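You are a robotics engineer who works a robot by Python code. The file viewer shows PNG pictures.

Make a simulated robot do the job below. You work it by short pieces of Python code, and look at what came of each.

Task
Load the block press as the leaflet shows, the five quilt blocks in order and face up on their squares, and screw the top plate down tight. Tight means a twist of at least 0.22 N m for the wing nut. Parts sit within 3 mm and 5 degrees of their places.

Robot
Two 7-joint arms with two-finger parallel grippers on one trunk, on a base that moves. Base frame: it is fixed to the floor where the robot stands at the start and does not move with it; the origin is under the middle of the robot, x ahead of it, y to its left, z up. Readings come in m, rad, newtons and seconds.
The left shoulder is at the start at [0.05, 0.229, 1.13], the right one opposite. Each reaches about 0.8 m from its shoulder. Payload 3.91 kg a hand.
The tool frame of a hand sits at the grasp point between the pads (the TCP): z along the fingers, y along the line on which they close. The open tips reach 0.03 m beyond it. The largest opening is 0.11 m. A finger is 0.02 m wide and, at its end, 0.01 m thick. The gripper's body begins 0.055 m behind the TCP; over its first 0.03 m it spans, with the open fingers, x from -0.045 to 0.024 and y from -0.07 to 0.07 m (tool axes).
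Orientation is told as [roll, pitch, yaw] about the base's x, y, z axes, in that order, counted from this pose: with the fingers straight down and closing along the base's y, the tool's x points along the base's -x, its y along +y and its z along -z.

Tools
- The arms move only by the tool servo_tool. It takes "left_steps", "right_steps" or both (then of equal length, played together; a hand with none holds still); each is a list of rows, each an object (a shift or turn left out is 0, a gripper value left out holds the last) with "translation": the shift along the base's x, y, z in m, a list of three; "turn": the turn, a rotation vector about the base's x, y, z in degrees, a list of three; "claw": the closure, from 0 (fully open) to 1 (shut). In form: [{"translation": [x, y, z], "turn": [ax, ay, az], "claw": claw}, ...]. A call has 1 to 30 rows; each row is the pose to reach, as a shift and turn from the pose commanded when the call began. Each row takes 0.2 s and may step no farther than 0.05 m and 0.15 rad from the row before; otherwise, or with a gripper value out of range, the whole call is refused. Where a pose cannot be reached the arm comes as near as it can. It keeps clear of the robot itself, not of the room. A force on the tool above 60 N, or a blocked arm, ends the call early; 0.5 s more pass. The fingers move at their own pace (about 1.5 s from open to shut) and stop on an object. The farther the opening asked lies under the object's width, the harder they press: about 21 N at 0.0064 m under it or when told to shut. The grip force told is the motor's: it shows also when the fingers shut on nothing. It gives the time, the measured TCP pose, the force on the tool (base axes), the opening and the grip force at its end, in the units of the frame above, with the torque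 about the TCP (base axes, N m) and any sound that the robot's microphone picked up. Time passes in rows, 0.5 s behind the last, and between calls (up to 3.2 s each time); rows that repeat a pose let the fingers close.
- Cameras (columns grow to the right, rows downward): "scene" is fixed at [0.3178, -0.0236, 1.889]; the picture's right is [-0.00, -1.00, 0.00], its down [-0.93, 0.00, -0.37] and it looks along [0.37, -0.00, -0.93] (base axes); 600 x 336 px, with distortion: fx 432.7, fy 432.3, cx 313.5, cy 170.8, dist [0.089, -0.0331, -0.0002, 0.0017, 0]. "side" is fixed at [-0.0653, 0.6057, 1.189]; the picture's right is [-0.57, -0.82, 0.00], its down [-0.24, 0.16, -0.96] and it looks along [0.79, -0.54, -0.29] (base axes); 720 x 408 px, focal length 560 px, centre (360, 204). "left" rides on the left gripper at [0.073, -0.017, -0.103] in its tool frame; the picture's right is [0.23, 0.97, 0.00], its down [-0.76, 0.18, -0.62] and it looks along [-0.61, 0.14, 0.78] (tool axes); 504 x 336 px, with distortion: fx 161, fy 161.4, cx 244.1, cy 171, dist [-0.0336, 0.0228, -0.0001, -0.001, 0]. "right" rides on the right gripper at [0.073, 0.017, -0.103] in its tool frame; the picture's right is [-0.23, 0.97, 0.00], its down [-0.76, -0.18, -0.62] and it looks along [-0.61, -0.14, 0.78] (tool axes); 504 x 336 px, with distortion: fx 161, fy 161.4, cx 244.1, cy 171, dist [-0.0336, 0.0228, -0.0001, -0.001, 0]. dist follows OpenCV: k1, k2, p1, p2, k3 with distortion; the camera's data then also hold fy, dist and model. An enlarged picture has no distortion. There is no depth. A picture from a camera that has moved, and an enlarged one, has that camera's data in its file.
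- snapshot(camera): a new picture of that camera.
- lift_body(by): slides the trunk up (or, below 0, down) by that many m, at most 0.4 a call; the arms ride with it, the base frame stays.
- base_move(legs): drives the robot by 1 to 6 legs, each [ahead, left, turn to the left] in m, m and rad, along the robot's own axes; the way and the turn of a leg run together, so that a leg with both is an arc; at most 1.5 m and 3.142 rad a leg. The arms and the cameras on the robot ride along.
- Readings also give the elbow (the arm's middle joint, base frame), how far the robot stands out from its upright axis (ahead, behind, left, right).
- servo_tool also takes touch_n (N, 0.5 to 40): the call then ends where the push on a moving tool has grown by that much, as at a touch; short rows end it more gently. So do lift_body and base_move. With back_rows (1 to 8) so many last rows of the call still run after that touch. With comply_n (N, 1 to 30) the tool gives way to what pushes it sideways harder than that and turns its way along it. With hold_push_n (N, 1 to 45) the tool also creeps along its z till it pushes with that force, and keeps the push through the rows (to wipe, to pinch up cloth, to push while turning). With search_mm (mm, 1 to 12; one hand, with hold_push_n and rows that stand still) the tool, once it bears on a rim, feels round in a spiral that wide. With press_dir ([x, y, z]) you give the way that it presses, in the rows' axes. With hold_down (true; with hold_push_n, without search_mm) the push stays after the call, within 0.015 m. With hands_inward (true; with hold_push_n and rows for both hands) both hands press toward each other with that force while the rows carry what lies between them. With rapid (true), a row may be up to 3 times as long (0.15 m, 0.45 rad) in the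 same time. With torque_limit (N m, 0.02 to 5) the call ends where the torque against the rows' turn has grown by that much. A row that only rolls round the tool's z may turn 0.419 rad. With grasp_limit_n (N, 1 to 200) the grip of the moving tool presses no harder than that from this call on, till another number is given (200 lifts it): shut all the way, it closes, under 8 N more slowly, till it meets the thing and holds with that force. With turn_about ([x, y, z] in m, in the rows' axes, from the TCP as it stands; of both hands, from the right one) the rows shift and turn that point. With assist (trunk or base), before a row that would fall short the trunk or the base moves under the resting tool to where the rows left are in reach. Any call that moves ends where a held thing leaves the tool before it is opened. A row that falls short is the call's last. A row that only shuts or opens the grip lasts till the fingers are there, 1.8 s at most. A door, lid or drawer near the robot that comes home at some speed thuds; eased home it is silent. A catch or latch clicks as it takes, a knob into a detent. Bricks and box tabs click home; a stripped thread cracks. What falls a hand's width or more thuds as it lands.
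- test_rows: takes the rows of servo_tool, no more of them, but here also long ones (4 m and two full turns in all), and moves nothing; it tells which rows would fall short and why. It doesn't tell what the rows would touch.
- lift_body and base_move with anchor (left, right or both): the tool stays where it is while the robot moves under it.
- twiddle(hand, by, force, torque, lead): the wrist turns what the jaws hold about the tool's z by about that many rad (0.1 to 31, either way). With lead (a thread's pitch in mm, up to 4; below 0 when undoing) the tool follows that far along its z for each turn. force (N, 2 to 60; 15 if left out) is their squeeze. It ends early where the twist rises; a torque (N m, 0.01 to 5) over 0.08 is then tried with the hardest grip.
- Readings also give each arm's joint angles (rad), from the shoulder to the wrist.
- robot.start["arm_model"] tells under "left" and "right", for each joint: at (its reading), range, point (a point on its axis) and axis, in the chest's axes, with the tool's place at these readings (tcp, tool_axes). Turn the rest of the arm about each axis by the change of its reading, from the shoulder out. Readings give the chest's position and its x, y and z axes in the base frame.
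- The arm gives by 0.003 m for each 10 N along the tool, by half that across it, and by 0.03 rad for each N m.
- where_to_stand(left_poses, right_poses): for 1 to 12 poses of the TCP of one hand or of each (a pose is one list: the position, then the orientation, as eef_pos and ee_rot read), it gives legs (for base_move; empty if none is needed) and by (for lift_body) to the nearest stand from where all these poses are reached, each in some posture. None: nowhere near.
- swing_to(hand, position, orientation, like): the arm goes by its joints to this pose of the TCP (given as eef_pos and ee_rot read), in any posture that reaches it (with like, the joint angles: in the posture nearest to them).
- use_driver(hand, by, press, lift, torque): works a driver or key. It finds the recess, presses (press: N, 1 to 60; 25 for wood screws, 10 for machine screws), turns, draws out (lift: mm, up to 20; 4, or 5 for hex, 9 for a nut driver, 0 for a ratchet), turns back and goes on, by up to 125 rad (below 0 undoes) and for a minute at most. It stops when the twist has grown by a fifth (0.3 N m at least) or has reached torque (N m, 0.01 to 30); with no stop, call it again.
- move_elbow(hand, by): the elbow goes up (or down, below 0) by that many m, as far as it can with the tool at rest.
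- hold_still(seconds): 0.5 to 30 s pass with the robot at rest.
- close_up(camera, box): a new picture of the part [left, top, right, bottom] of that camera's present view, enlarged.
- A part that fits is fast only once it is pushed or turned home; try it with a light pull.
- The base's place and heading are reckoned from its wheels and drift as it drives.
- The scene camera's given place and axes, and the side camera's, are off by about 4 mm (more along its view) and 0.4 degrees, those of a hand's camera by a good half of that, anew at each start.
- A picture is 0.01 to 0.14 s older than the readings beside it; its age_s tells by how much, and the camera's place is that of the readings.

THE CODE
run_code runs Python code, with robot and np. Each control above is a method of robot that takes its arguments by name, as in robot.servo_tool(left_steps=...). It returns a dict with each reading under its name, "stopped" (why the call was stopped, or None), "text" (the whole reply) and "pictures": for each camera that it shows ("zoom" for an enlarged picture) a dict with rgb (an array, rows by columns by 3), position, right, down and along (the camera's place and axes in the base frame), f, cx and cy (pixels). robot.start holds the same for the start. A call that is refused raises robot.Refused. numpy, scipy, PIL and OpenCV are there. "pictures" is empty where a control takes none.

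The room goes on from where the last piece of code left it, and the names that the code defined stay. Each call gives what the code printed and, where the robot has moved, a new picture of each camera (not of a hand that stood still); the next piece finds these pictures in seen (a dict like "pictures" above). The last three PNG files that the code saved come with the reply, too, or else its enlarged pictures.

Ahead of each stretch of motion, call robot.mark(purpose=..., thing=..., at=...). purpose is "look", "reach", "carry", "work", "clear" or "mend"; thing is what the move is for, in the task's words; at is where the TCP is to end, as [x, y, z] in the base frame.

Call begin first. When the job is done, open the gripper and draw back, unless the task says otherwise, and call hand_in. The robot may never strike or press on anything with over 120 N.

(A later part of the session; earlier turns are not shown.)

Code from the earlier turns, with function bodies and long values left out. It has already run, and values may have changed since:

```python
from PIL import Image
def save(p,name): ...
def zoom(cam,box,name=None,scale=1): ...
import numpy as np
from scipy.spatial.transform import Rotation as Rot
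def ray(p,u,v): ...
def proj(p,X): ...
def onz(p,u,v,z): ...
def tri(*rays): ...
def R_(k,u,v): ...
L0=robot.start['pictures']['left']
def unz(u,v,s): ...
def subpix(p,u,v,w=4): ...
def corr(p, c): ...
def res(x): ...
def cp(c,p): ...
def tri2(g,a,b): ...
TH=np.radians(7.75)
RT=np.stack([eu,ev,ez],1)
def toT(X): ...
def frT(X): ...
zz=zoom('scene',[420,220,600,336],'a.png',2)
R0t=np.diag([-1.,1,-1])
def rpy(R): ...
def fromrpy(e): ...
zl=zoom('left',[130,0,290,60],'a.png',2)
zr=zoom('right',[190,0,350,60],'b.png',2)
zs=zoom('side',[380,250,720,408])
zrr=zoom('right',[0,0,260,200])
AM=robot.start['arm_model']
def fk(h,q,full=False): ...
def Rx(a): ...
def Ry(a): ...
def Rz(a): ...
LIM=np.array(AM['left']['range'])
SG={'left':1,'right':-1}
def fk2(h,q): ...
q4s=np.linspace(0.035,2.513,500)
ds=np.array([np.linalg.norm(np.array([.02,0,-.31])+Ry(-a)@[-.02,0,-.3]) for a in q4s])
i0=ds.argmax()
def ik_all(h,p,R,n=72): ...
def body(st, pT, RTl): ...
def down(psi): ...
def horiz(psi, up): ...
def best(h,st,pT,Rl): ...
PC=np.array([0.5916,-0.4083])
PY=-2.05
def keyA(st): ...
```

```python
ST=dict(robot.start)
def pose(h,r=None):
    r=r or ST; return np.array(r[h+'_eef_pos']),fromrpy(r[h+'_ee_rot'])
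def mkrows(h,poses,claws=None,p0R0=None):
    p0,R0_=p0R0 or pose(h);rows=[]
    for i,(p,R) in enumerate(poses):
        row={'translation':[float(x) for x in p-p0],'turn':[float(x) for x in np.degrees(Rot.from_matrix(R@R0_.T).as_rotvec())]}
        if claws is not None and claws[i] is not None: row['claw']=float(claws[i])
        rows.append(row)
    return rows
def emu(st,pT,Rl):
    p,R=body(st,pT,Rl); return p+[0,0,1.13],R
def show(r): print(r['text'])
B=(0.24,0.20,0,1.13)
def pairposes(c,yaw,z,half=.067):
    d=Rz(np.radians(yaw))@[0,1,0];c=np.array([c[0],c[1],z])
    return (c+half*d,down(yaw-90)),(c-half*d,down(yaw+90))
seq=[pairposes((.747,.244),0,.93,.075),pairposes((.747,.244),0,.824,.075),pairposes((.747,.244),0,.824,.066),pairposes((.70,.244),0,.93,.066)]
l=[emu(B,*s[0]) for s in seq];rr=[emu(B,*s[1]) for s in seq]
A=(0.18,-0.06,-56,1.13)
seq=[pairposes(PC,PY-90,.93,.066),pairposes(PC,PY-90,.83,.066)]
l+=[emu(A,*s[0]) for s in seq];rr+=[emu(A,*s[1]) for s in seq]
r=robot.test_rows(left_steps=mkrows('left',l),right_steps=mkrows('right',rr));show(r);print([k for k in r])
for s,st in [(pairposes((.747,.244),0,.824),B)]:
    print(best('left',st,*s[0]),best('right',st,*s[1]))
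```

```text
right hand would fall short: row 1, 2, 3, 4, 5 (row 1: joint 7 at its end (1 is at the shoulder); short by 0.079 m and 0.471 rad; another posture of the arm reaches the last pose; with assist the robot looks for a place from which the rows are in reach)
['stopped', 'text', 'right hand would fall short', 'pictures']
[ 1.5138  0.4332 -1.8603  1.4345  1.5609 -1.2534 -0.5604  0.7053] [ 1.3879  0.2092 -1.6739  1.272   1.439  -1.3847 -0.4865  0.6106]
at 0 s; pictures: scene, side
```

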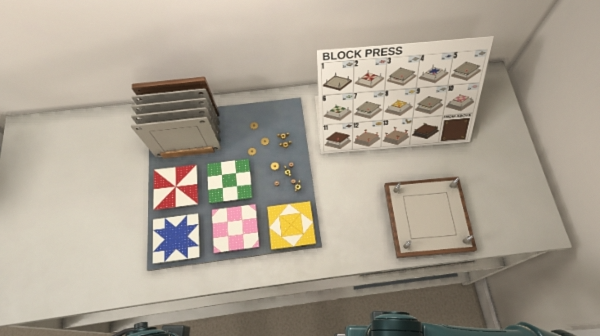

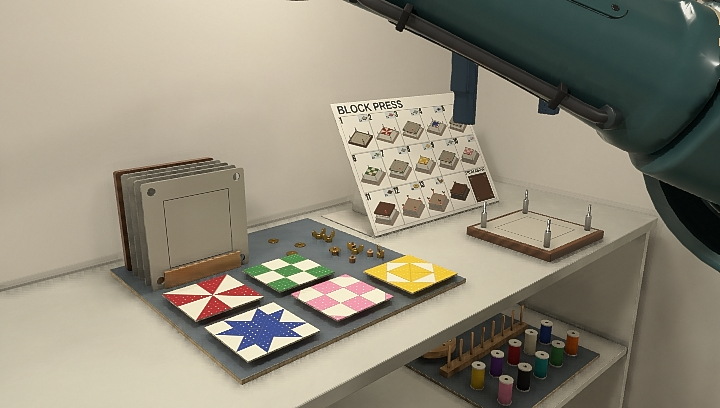

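```python
zq=zoom('left',[330,110,504,336],'a.png',2)
for uv in [(425,243),(410,148),(504,193),(400,248),(445,232)]:
    print(uv,toT(onz(cp('left',L0),*uv,0.79)))
def W2(h,p,R): return list(map(float,p))+list(map(float,rpy(R)))
a_=Rz(np.radians(PY))[:2,0]
for st in [(0.18,-0.04,-55,1.13),(0.18,-0.08,-55,1.13),(0.18,-0.12,-55,1.13),(0.18,-0.16,-55,1.13),(0.18,-0.08,-62,1.16),(0.18,-0.12,-60,1.16)]:
    out=[]
    for up in (1,-1):
      for z in (.815,.88):
        p,R=emu(st,[*(PC-.1*a_),z],horiz(PY,up))
        r=robot.where_to_stand(left_poses=[W2('left',p,R)]); b=best('left',st,[*(PC-.1*a_),z],horiz(PY,up))
        out.append((r['legs'],r['by'],None if b is None else round(b[7],2)))
    print(st,out)
```

```text
(425, 243) [1.0317 1.2164 0.79  ]
(410, 148) [0.4669 0.6884 0.79  ]
(504, 193) [0.6275 1.1612 0.79  ]
(400, 248) [1.1048 1.1283 0.79  ]
(445, 232) [0.9137 1.2181 0.79  ]
(0.18, -0.04, -55, 1.13) [([], -0.2, np.float64(0.13)), ([], -0.1, np.float64(0.14)), ([[0.0, -0.075, 0.0]], -0.1, np.float64(0.13)), ([], -0.1, np.float64(0.14))]
(0.18, -0.08, -55, 1.13) [([[0.0, -0.075, 0.0]], 0.0, np.float64(0.18)), ([], 0.0, np.float64(0.17)), ([[0.0, -0.075, 0.0]], -0.1, np.float64(0.18)), ([], 0.0, np.float64(0.17))]
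(0.18, -0.12, -55, 1.13) [([], 0.0, np.float64(0.24)), ([[0.0, -0.075, 0.0]], 0.0, np.float64(0.22)), ([[0.0, -0.075, 0.0]], -0.1, np.float64(0.24)), ([], 0.0, np.float64(0.22))]
(0.18, -0.16, -55, 1.13) [([[0.0, -0.075, 0.0]], 0.0, np.float64(0.28)), ([[-0.075, 0.0, 0.0]], 0.0, np.float64(0.26)), ([[-0.075, 0.0, 0.0]], -0.1, np.float64(0.28)), ([[-0.075, 0.0, 0.0]], 0.0, np.float64(0.26))]
(0.18, -0.08, -62, 1.16) [([], -0.1, np.float64(0.2)), ([], 0.0, np.float64(0.21)), ([], -0.1, np.float64(0.2)), ([[0.0, -0.075, 0.0]], 0.0, np.float64(0.21))]
(0.18, -0.12, -60, 1.16) [([[0.0, -0.075, 0.0]], 0.0, np.float64(0.25)), ([], -0.1, np.float64(0.24)), ([[0.0, -0.075, 0.0]], -0.1, np.float64(0.25)), ([], 0.0, np.float64(0.24))]
at 0 s; pictures: scene, side, a.png
```

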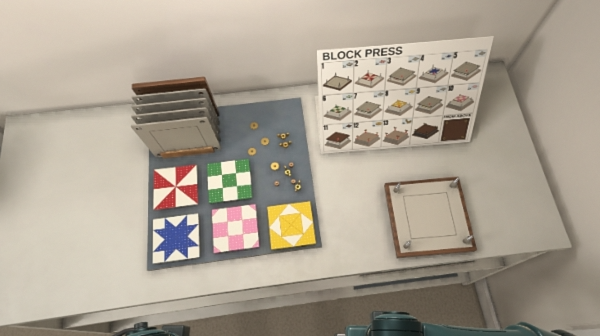

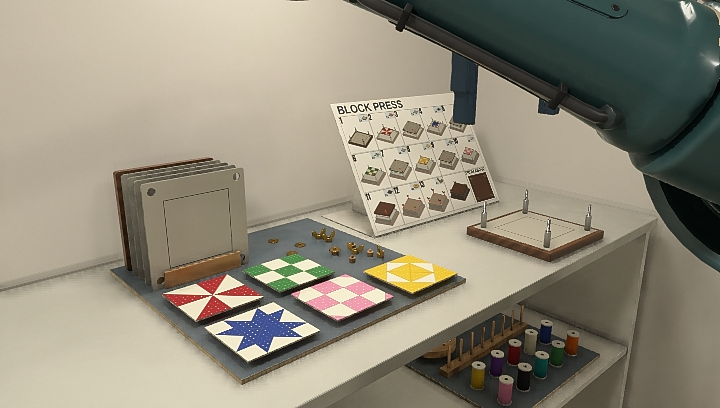

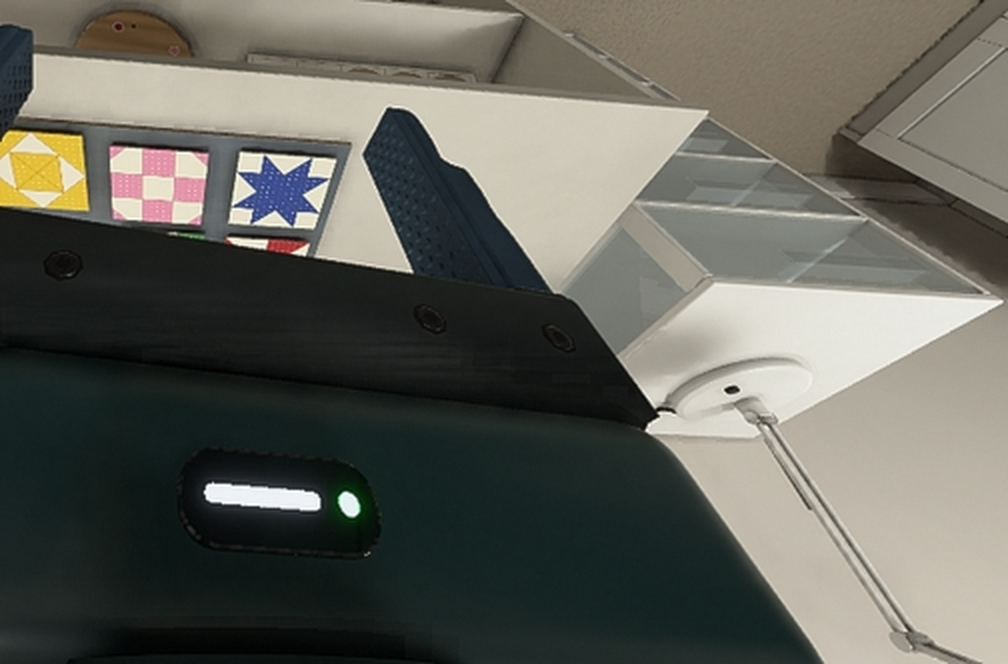

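```python
def jpath(h,q0,q1,n):
    return [(lambda o:(o[0]+[0,0,1.13],o[1]))(fk2(h,q0+(q1-q0)*t)) for t in np.linspace(0,1,n+1)[1:]]
q0=np.array(ST['left_joint angles'])
park=[(np.array([0.25,-0.45,1.1]),pose('right')[1])]
for st in [(0.18,-0.04,-55,1.13),(0.18,-0.08,-55,1.13),(0.18,-0.12,-55,1.13),(0.18,-0.16,-55,1.13),(0.18,-0.08,-62,1.16),(0.18,-0.12,-60,1.16),(0.18,-0.2,-60,1.13),(0.18,-0.25,-60,1.13)]:
    for up in(1,-1):
        p,R=body(st,[*(PC-.1*a_),.815],horiz(PY,up));Q=ik_all('left',p,R);Q=Q[Q[:,5]*up<0];q1=Q[Q[:,7].argmax(),:7]
        ps=jpath('left',q0,q1,20)
        r=robot.test_rows(left_steps=mkrows('left',ps),right_steps=mkrows('right',park*20));print(st,up,q1.round(2),r['text'][:330])
```

```text
(0.18, -0.04, -55, 1.13) 1 [ 0.43 -0.28 -0.93  0.99 -1.35 -1.85  0.11] left hand would fall short: row 20 (row 20: joint 2, 3, 6 at its end (1 is at the shoulder); short by 0.012 m and 0.052 rad; another posture of the arm reaches the last pose; with assist the robot looks for a place from which the rows are in reach)
right hand would fall short: row 1, 2, 3, 4, 5, 6, 7, 8, 9, 10, 11, 12, 13, 14, 1
(0.18, -0.04, -55, 1.13) -1 [ 0.43 -0.28 -0.93  0.99  1.79  1.85  0.11] right hand would fall short: row 1, 2, 3, 4, 5, 6, 7, 8, 9, 10, 11, 12, 13, 14, 15, 16, 17, 18, 19, 20 (row 1: joint 6 at its end (1 is at the shoulder); short by 0.101 m and 0.0 rad; another posture of the arm reaches the last pose; with assist the robot looks for a place from which the rows are in reach)
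(0.18, -0.08, -55, 1.13) 1 [ 0.25 -0.22 -0.86  1.21 -1.51 -1.8   0.03] left hand would fall short: row 20 (row 20: joint 3, 6 at its end (1 is at the shoulder); short by 0.024 m and 0.105 rad; another posture of the arm reaches the last pose; with assist the robot looks for a place from which the rows are in reach)
right hand would fall short: row 1, 2, 3, 4, 5, 6, 7, 8, 9, 10, 11, 12, 13, 14, 15, 
(0.18, -0.08, -55, 1.13) -1 [ 0.25 -0.22 -0.86  1.21  1.63  1.8   0.03] right hand would fall short: row 1, 2, 3, 4, 5, 6, 7, 8, 9, 10, 11, 12, 13, 14, 15, 16, 17, 18, 19, 20 (row 1: joint 6 at its end (1 is at the shoulder); short by 0.101 m and 0.0 rad; another posture of the arm reaches the last pose; with assist the robot looks for a place from which the rows are in reach)
(0.18, -0.12, -55, 1.13) 1 [ 0.12 -0.16 -0.84  1.39 -1.59 -1.77 -0.02] left hand would fall short: row 20 (row 20: joint 3, 6 at its end (1 is at the shoulder); short by 0.035 m and 0.157 rad; another posture of the arm reaches the last pose; with assist the robot looks for a place from which the rows are in reach)
right hand would fall short: row 1, 2, 3, 4, 5, 6, 7, 8, 9, 10, 11, 12, 13, 14, 15, 
(0.18, -0.12, -55, 1.13) -1 [ 0.12 -0.16 -0.84  1.39  1.55  1.77 -0.02] right hand would fall short: row 1, 2, 3, 4, 5, 6, 7, 8, 9, 10, 11, 12, 13, 14, 15, 16, 17, 18, 19, 20 (row 1: joint 6 at its end (1 is at the shoulder); short by 0.101 m and 0.0 rad; another posture of the arm reaches the last pose; with assist the robot looks for a place from which the rows are in reach)
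(0.18, -0.16, -55, 1.13) 1 [-0.02 -0.11 -0.8   1.55 -1.67 -1.73 -0.04] left hand would fall short: row 19, 20 (row 19: joint 3, 6 at its end (1 is at the shoulder); short by 0.014 m and 0.052 rad; the last pose is in reach with the trunk moved by -0.25 m; with assist the robot looks for a place from which the rows are in reach)
right hand would fall short: row 1, 2, 3, 4, 5, 6, 7, 8, 9, 10, 11, 12,
(0.18, -0.16, -55, 1.13) -1 [-0.02 -0.11 -0.8   1.55  1.47  1.73 -0.04] right hand would fall short: row 1, 2, 3, 4, 5, 6, 7, 8, 9, 10, 11, 12, 13, 14, 15, 16, 17, 18, 19, 20 (row 1: joint 6 at its end (1 is at the shoulder); short by 0.101 m and 0.0 rad; another posture of the arm reaches the last pose; with assist the robot looks for a place from which the rows are in reach)
(0.18, -0.08, -62, 1.16) 1 [ 0.17 -0.2  -0.69  1.21 -1.59 -1.77  0.1 ] left hand would fall short: row 20 (row 20: joint 3, 6 at its end (1 is at the shoulder); short by 0.031 m and 0.14 rad; another posture of the arm reaches the last pose; with assist the robot looks for a place from which the rows are in reach)
right hand would fall short: row 1, 2, 3, 4, 5, 6, 7, 8, 9, 10, 11, 12, 13, 14, 15, 1
(0.18, -0.08, -62, 1.16) -1 [ 0.17 -0.2  -0.69  1.21  1.55  1.77  0.1 ] right hand would fall short: row 1, 2, 3, 4, 5, 6, 7, 8, 9, 10, 11, 12, 13, 14, 15, 16, 17, 18, 19, 20 (row 1: joint 6 at its end (1 is at the shoulder); short by 0.101 m and 0.0 rad; another posture of the arm reaches the last pose; with assist the robot looks for a place from which the rows are in reach)
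(0.18, -0.12, -60, 1.16) 1 [ 0.06 -0.15 -0.74  1.35 -1.62 -1.76  0.07] left hand would fall short: row 19, 20 (row 19: joint 3, 6 at its end (1 is at the shoulder); short by 0.007 m and 0.035 rad; another posture of the arm reaches the last pose; with assist the robot looks for a place from which the rows are in reach)
right hand would fall short: row 1, 2, 3, 4, 5, 6, 7, 8, 9, 10, 11, 12, 13, 14, 
(0.18, -0.12, -60, 1.16) -1 [ 0.06 -0.15 -0.74  1.35  1.52  1.76  0.07] right hand would fall short: row 1, 2, 3, 4, 5, 6, 7, 8, 9, 10, 11, 12, 13, 14, 15, 16, 17, 18, 19, 20 (row 1: joint 6 at its end (1 is at the shoulder); short by 0.101 m and 0.0 rad; another posture of the arm reaches the last pose; with assist the robot looks for a place from which the rows are in reach)
(0.18, -0.2, -60, 1.13) 1 [-0.22 -0.07 -0.69  1.73 -1.77 -1.67 -0.03] left hand would fall short: row 19, 20 (row 19: joint 3, 6 at its end (1 is at the shoulder); short by 0.029 m and 0.14 rad; the last pose is in reach with the trunk moved by -0.15 m; with assist the robot looks for a place from which the rows are in reach)
right hand would fall short: row 1, 2, 3, 4, 5, 6, 7, 8, 9, 10, 11, 12, 
(0.18, -0.2, -60, 1.13) -1 [-0.22 -0.07 -0.69  1.73  1.37  1.67 -0.03] left hand would fall short: row 20 (row 20: the arm would meet the robot's body; short by 0.022 m and 0.087 rad; the last pose is in reach with the trunk moved by -0.15 m; with assist the robot looks for a place from which the rows are in reach)
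right hand would fall short: row 1, 2, 3, 4, 5, 6, 7, 8, 9, 10, 11, 12, 13, 14, 15, 
(0.18, -0.25, -60, 1.13) 1 [-0.4  -0.04 -0.64  1.86 -1.84 -1.61  0.02] left hand would fall short: row 18, 19, 20 (row 18: joint 3, 6 at its end (1 is at the shoulder); short by 0.012 m and 0.052 rad; the last pose is in reach with the trunk moved by -0.15 m; with assist the robot looks for a place from which the rows are in reach)
right hand would fall short: row 1, 2, 3, 4, 5, 6, 7, 8, 9, 10, 11,
(0.18, -0.25, -60, 1.13) -1 [-0.4  -0.04 -0.64  1.86  1.3   1.61  0.02] left hand would fall short: row 20 (row 20: the arm would meet the robot's body; short by 0.071 m and 0.349 rad; the last pose is in reach with the trunk moved by -0.15 m; with assist the robot looks for a place from which the rows are in reach)
right hand would fall short: row 1, 2, 3, 4, 5, 6, 7, 8, 9, 10, 11, 12, 13, 14, 15,
at 0 s; pictures: scene, side
```

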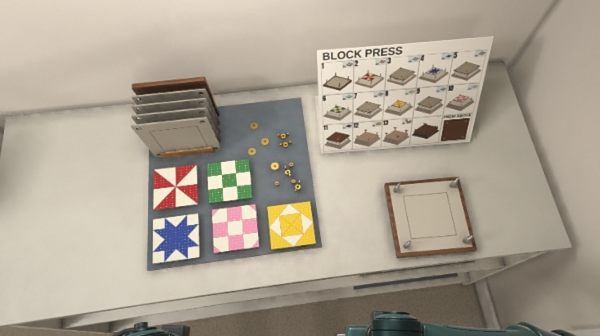

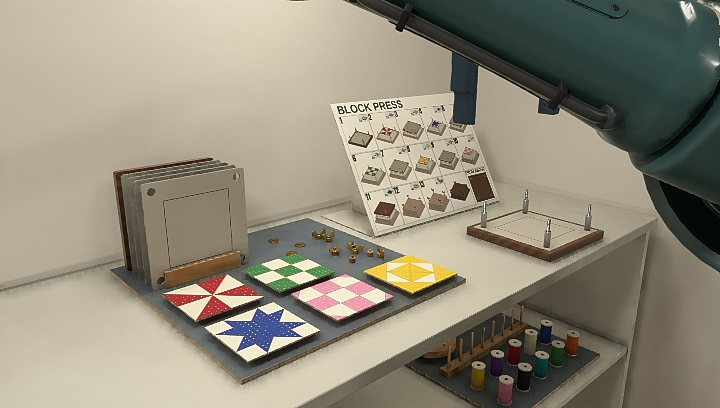

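```python
def pick(h,st,pT,Rl,near=None,cond=None):
    p,R=body(st,pT,Rl);Q=ik_all(h,p,R,144)
    if cond is not None: Q=Q[[cond(q) for q in Q]]
    if not len(Q): return None
    if near is not None: return Q[np.argmin(np.linalg.norm(Q[:,:7]-near,axis=1)),:7]
    return Q[Q[:,7].argmax(),:7]
usual=lambda q:(q[2]<0 and q[5]<0)
qL0=np.array(ST['left_joint angles']);qR0=np.array(ST['right_joint angles'])
for half in(.066,.060,.055,.05):
    s0=pairposes((.747,.244),0,.95,.14)
    ql=pick('left',B,*s0[0],cond=usual);qr=pick('right',B,*s0[1],cond=usual)
    l=jpath('left',qL0,ql,16);rr=jpath('right',qR0,qr,16)
    for st,s in [(B,pairposes((.747,.244),0,.824,half)),(B,pairposes((.70,.2),0,.92,half)),(A,pairposes(PC,PY-90,.92,half)),(A,pairposes(PC,PY-90,.83,half))]:
        l.append(emu(st,*s[0]));rr.append(emu(st,*s[1]))
    r=robot.test_rows(left_steps=mkrows('left',l),right_steps=mkrows('right',rr));print(half,r['text'][:600])
print(ql,qr)
for p,R in jpath('right',qR0,qr,8): print(p,R[:,2])
```

```text
0.066 right hand would fall short: row 7, 8, 9, 10 (row 7: the arm would meet the other arm; short by 0.036 m and 0.262 rad; another posture of the arm reaches the last pose; with assist the robot looks for a place from which the rows are in reach)
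0.06 right hand would fall short: row 7, 8, 9, 10 (row 7: the arm would meet the other arm; short by 0.036 m and 0.262 rad; another posture of the arm reaches the last pose; with assist the robot looks for a place from which the rows are in reach)
0.055 right hand would fall short: row 7, 8, 9, 10 (row 7: the arm would meet the other arm; short by 0.036 m and 0.262 rad; another posture of the arm reaches the last pose; with assist the robot looks for a place from which the rows are in reach)
0.05 right hand would fall short: row 7, 8, 9, 10 (row 7: the arm would meet the other arm; short by 0.036 m and 0.262 rad; another posture of the arm reaches the last pose; with assist the robot looks for a place from which the rows are in reach)
[ 1.8561  0.6321 -1.9519  1.5726  1.8045 -1.3665 -0.6984] [ 1.8132  0.4138 -1.8914  1.4874  1.8147 -1.3742 -0.5571]
[ 0.2801 -0.047   1.1277] [-0.3956  0.3628 -0.8437]
[0.2691 0.0233 1.1855] [-0.5874  0.6764 -0.4444]
[0.3236 0.075  1.2444] [-0.4284  0.9031 -0.0283]
[0.4285 0.0973 1.2567] [0.0029 0.9885 0.151 ]
[0.5354 0.0822 1.2023] [ 0.4516  0.8921 -0.0165]
[0.5929 0.0329 1.1017] [ 0.6471  0.6318 -0.4268]
[ 0.5778 -0.0338  1.0024] [ 0.4669  0.296  -0.8333]
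[ 0.507 -0.096  0.95 ] [ 0.  0. -1.]
at 0 s; pictures: scene, side
```

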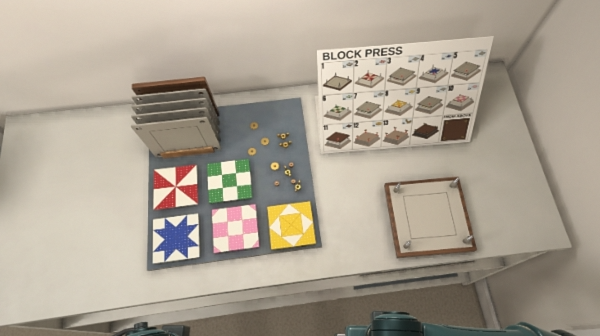

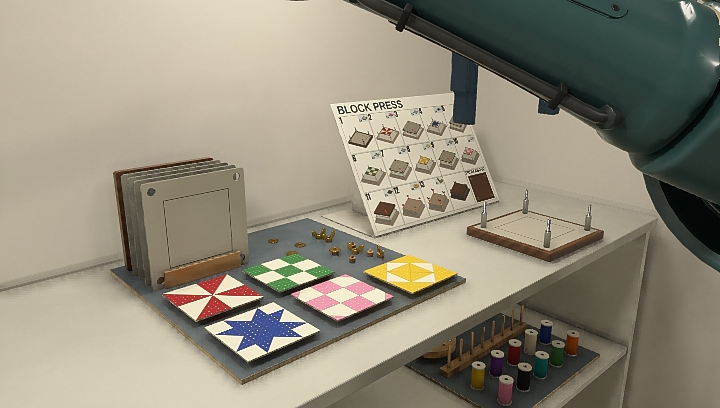

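```python
from PIL import ImageDraw
def toolcam(h):
    s=SG[h]; 
    # exact nominal axes from the picture at start, averaged to symmetric values
    pos=np.array([0.073,-0.017*s,-0.103]); al=np.array([-0.6066,0.1413*s,0.7823]); ri=np.array([0.2283*s,0.9736,0.0]); ri-=al*(ri@al)/(al@al)
    al/=np.linalg.norm(al); ri/=np.linalg.norm(ri); return pos,np.stack([ri,np.cross(al,ri),al],1)
def intool(h,p):
    q=dict(p);pos,A=toolcam(h);q['position']=pos;q['right'],q['down'],q['along']=A.T;return q
def overlay(p,segs,name,s=2,pts=()):
    im=Image.fromarray(p['rgb']).resize((p['rgb'].shape[1]*s,p['rgb'].shape[0]*s),Image.LANCZOS);d=ImageDraw.Draw(im)
    for sg in segs:
        uv=(proj(p,np.array(sg))+.5)*s-.5; d.line([tuple(x) for x in uv],fill=(255,0,255),width=1)
    for x in pts:
        u,v=(proj(p,x)[0]+.5)*s-.5; d.ellipse([u-3,v-3,u+3,v+3],outline=(0,255,0))
    if name: im.save(name)
    return im
def padsegs(op):
    return [[[-.01,y,-.03],[-.01,y,.03],[.01,y,.03],[.01,y,-.03]] for y in(-op/2,op/2)]
FZ={}
ims=[]
for h in SG:
    p=intool(h,robot.start['pictures'][h])
    for sy in(-1,1):
        c=proj(p,[0,sy*.055,.018])[0]
        z=intool(h,zoom(h,[c[0]-42,c[1]-28,c[0]+42,c[1]+28]));FZ[h,sy]=z
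        ims.append(overlay(z,padsegs(.11),None,2))
Wd,Hh=ims[0].size
for k in(0,1):
    im=Image.new('RGB',(Wd*2,Hh));im.paste(ims[2*k],(0,0));im.paste(ims[2*k+1],(Wd,0));im.save('ab'[k]+'.png')
print(Wd,Hh)
```

```text
1008 664
at 0 s; pictures: none, as the robot has not moved
```

View /workdir/runs/start0/a.png

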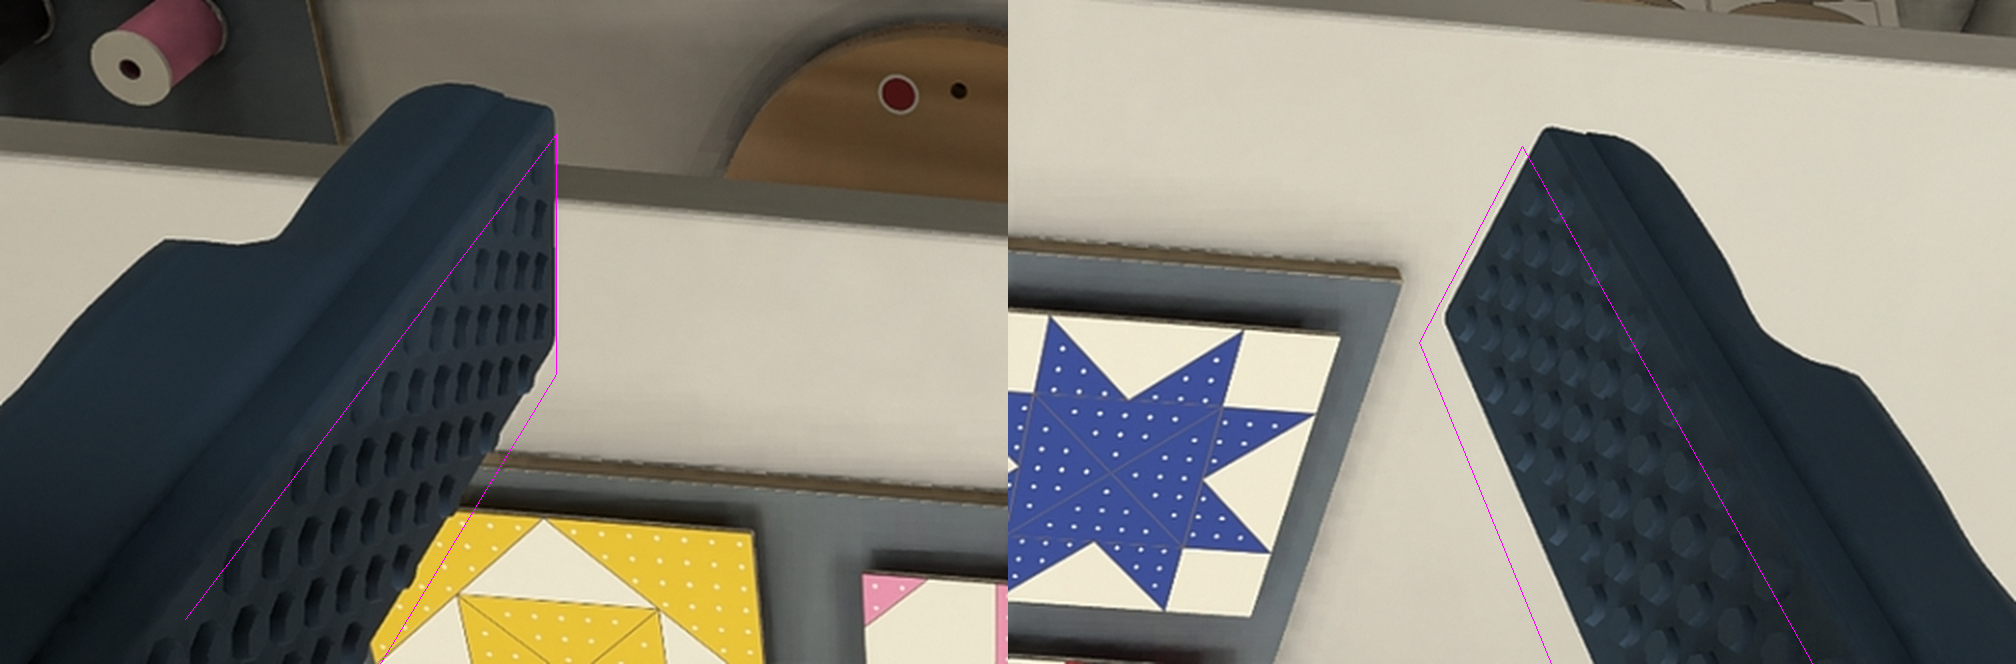

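View /workdir/runs/start0/b.png

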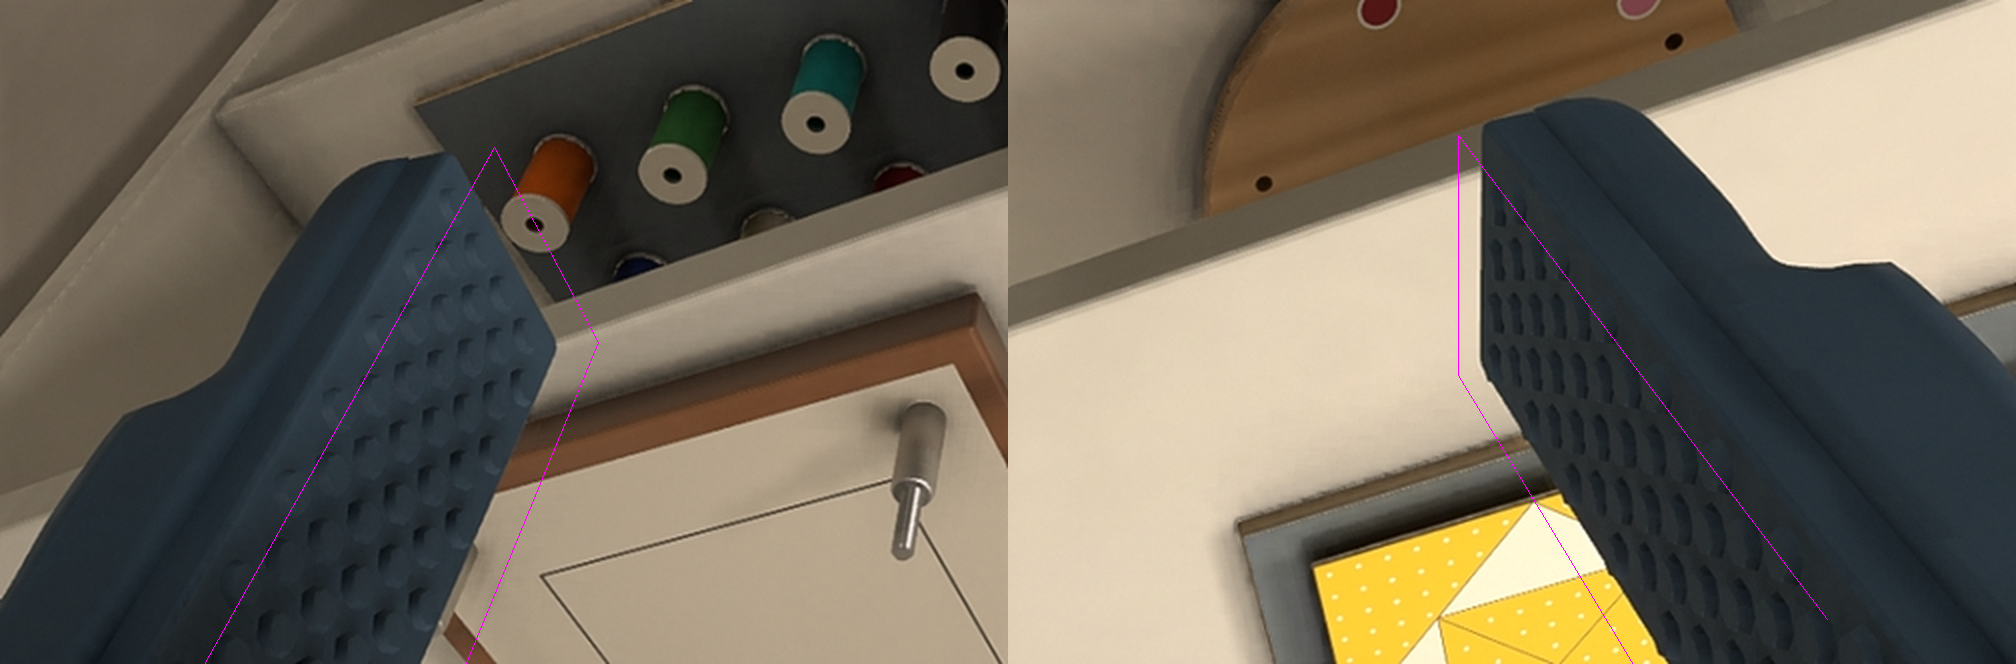

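```python
from scipy.spatial.transform import Slerp
CMD={h:pose(h) for h in SG}; CLAW={'left':0.,'right':0.}
def rv(Ra,Rb): return Rot.from_matrix(Ra@Rb.T).as_rotvec()
def upd(r,pred=None,gain=0.35):
    ST.update({k:v for k,v in r.items() if k!='pictures'})
    for h in SG:
        if h+'_eef_pos' not in r: continue
        m=pose(h,r)
        if pred is None or r.get('stopped') or np.linalg.norm(m[0]-pred[h][0])>0.005: CMD[h]=m
        else:
            p,R=pred[h]; CMD[h]=(p+gain*(m[0]-p),Rot.from_rotvec(gain*rv(m[1],R)).as_matrix()@R)
    return r
def brief(r,hs=('left','right')):
    print('t',r.get('clock'),'stopped:',r.get('stopped'),'| base',r.get('robot x, y, heading'),'chest z',r['chest position'][2] if 'chest position' in r else None)
    for h in hs:
        if h+'_eef_pos' in r: print(' ',h,'T',toT(r[h+'_eef_pos']),'rot',r[h+'_ee_rot'],'F',r[h+'_wrist_force'],'Tq',r[h+'_wrist_torque'],'op',r[h+'_opening'],r[h+'_grasp_force'],'q',r[h+'_joint angles'])
    known=('clock','left_','right_','trunk travel','robot x','stands out','chest ')
    ex=[l for l in r['text'].split('\n') if not l.startswith(known)]
    if ex: print('  ',ex)
def spline(start,wps,n=None,vmax=0.035,wmax=0.13,blend=0.03):
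    # smooth rows through way points (pose list), eased at both ends
    ps=[start]+list(wps);P_=np.array([p for p,_ in ps]);Rr=Rot.from_matrix(np.array([R for _,R in ps]))
    seg=[max(np.linalg.norm(P_[i+1]-P_[i])/vmax,np.linalg.norm(rv(ps[i+1][1],ps[i][1]))/wmax,1e-3) for i in range(len(wps))]
    return P_,Rr,np.array(seg)
def ease(n):
    k=min(3,n//2); w=np.ones(n)
    for i in range(k): w[i]=w[n-1-i]=(i+1)/(k+1)
    return np.cumsum(w)/w.sum(),w.sum()
def plan(wp,vmax=0.035,wmax=0.13,nmin=1,starts=None):
    # wp: {hand:[(p,R),...]} with equal counts
    sp={h:spline((starts or CMD)[h],w,vmax=vmax,wmax=wmax) for h,w in wp.items()}
    seg=np.max([s[2] for s in sp.values()],0);T=np.r_[0,np.cumsum(seg)]
    n=nmin
    while ease(n)[1]<T[-1]: n+=1
    t=np.clip(ease(n)[0]*T[-1],0,T[-1]);out={}
    for h,(P_,Rr,_) in sp.items():
        pp=np.stack([np.interp(t,T,P_[:,i]) for i in range(3)],1);RR=Slerp(T,Rr)(t).as_matrix()
        out[h]=list(zip(pp,RR))
    return out
def run(paths,claw=None,test=False,**kw):
    n=len(next(iter(paths.values())));args={}
    for h,ps in paths.items():
        cl=None
        if claw and h in claw: cl=claw[h] if isinstance(claw[h],(list,tuple)) else [claw[h]]*n
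        args[h+'_steps']=mkrows(h,ps,cl,CMD[h])
    if test: 
        r=robot.test_rows(**args);print('test:',r['text']);return r
    pred={h:(paths[h][-1] if h in paths else CMD[h]) for h in SG}
    r=robot.servo_tool(**args,**kw);upd(r,pred);return r
def Tp(pT,Rl): return frT(pT),RT@Rl      # table frame (odometry) -> base frame pose
def baseT():
    x,y,t=ST['robot x, y, heading'];u,v,_=toT([x,y,0]);return np.array([u,v,np.degrees(t-TH)])
def bodypose(p,R):  # body frame (z absolute) -> base frame
    x,y,t=ST['robot x, y, heading'];return Rz(t)@p+[x,y,0],Rz(t)@R
def legs_to(pts,cur=None):
    cur=baseT() if cur is None else np.array(cur);L=[]
    for q in pts:
        q=np.array(q[:3],float);d=(Rz(np.radians(cur[2])).T@[*(q[:2]-cur[:2]),0])[:2];th=np.radians(q[2]-cur[2])
        V=np.eye(2) if abs(th)<1e-6 else np.array([[np.sin(th),-(1-np.cos(th))],[1-np.cos(th),np.sin(th)]])/th
        a=np.linalg.solve(V,d);L.append([float(a[0]),float(a[1]),float(th)]);cur=q
    return L
def opc(w): return 1-w/0.11
pl=plan({'left':[bodypose(np.array([.50,.25,1.0]),down(-90))]});print(len(pl['left']))
run(pl,test=True)
robot.mark(purpose='reach',thing='red pinwheel quilt block',at=list(map(float,frT([.747,.311,.824]))))
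r=run(pl,claw={'left':opc(.05)});brief(r)
pr,Rr_=bodypose(np.array([.50,-.12,1.0]),down(90))
Q=ik_all('right',pr-[0,0,1.13],Rr_,144);Q=Q[[usual(q) for q in Q]];ql=Q[Q[:,7].argmax(),:7];print(ql)
robot.mark(purpose='reach',thing='red pinwheel quilt block',at=list(map(float,frT([.747,.177,.824]))))
r=upd(robot.swing_to(hand='right',position=list(map(float,pr)),orientation=list(map(float,rpy(Rr_))),like=list(map(float,ql))));brief(r)
```

```text
16
test: every row is in reach
t 3.9 stopped: None | base [0.0003, -0.0018, 0.001] chest z 1.1273
  left T [0.5314 0.177  0.9992] rot [-0.003, -0.004, -1.57] F [-0.3, -0.9, -0.8] Tq [0.0, -0.02, -0.01] op 0.0506 0.0 q [1.744, 0.817, -1.623, 1.583, 1.695, -1.644, -0.801]
  right T [ 0.3086 -0.1704  1.1135] rot [-0.001, 0.0, -0.001] F [-0.8, 0.4, 0.6] Tq [-0.01, 0.01, 0.0] op 0.1101 0.0 q [1.742, 0.644, -1.124, 2.073, -1.159, 1.969, -1.595]
   ["left joints allow a turn about the tool's z of: [2.094, -3.84]"]
[ 1.9765  0.4711 -1.9654  1.5341  1.9433 -1.3951 -0.6139]
t 8.8 stopped: None | base [0.0003, -0.0018, 0.001] chest z 1.1303
  left T [0.5313 0.177  0.9994] rot [-0.001, -0.004, -1.57] F [-0.3, 0.0, -0.1] Tq [0.02, -0.03, -0.02] op 0.0506 0.1 q [1.735, 0.817, -1.62, 1.585, 1.688, -1.639, -0.799]
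  right T [ 0.4786 -0.1876  1.0006] rot [-0.001, 0.004, 1.572] F [1.0, -0.4, -0.3] Tq [-0.02, -0.01, 0.01] op 0.1101 0.0 q [1.976, 0.471, -1.965, 1.536, 1.941, -1.398, -0.609]
at 9 s; pictures: scene, right, left, side
```

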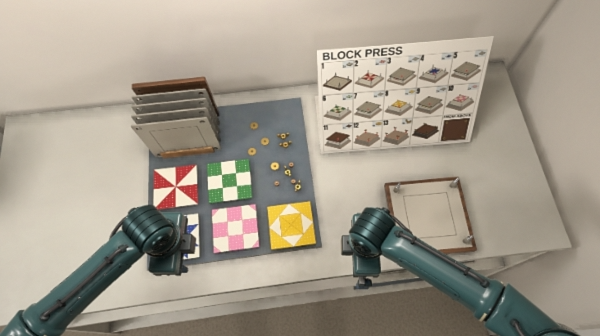

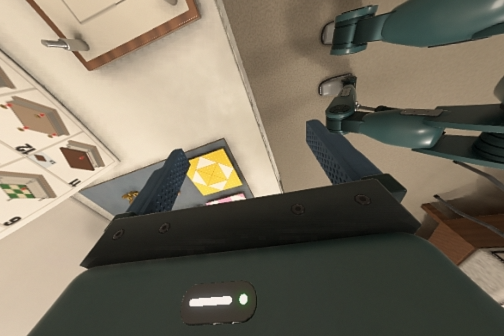

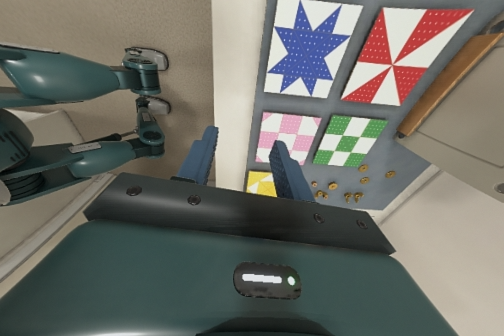

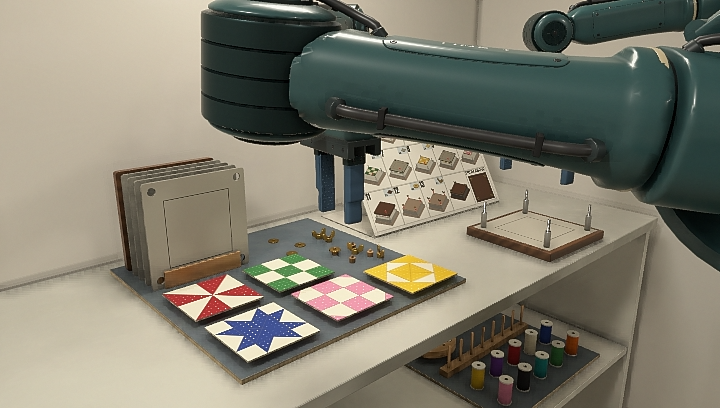

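```python
for h in SG:
    for p,r_ in((robot.start['pictures'][h],robot.start),(seen[h],ST)):
        t,R=pose(h,r_);print(h,R.T@(p['position']-t),R.T@p['along'],R.T@p['right'])
    t,R,_,_=fk2(h,ST[h+'_joint angles']);print(t+ST['chest position'],ST[h+'_eef_pos'])
print('feet',onz(seen['left'],168,60,0.02),onz(seen['left'],170,106,0.02),onz(seen['right'],321,36,0.02),onz(seen['right'],318,90,0.02))
zoom('left',[0,20,240,200],'a.png',2)
zoom('right',[290,0,504,160],'b.png',2)
zoom('side',[280,120,400,230],'c.png',1.6)
```

```text
left [ 0.0716 -0.0177 -0.1025] [-0.6084  0.1411  0.781 ] [0.2274 0.9738 0.0012]
left [ 0.0734 -0.0166 -0.1016] [-0.6057  0.1414  0.783 ] [0.228  0.9736 0.0005]
[0.5029 0.2464 0.9993] [0.5026, 0.247, 0.9994]
right [ 0.0742  0.0172 -0.1018] [-0.6066 -0.1401  0.7825] [-0.2281  0.9736 -0.0027]
right [ 0.0726  0.0175 -0.1024] [-0.6059 -0.1416  0.7829] [-0.2278  0.9737  0.    ]
[ 0.5005 -0.1222  1.    ] [0.4995, -0.1213, 1.0006]
feet [0.0865 0.1521 0.02  ] [ 0.0849 -0.1041  0.02  ] [ 0.0853 -0.1397  0.02  ] [0.0874 0.1213 0.02  ]
at 9 s; pictures: a.png, b.png, c.png
```

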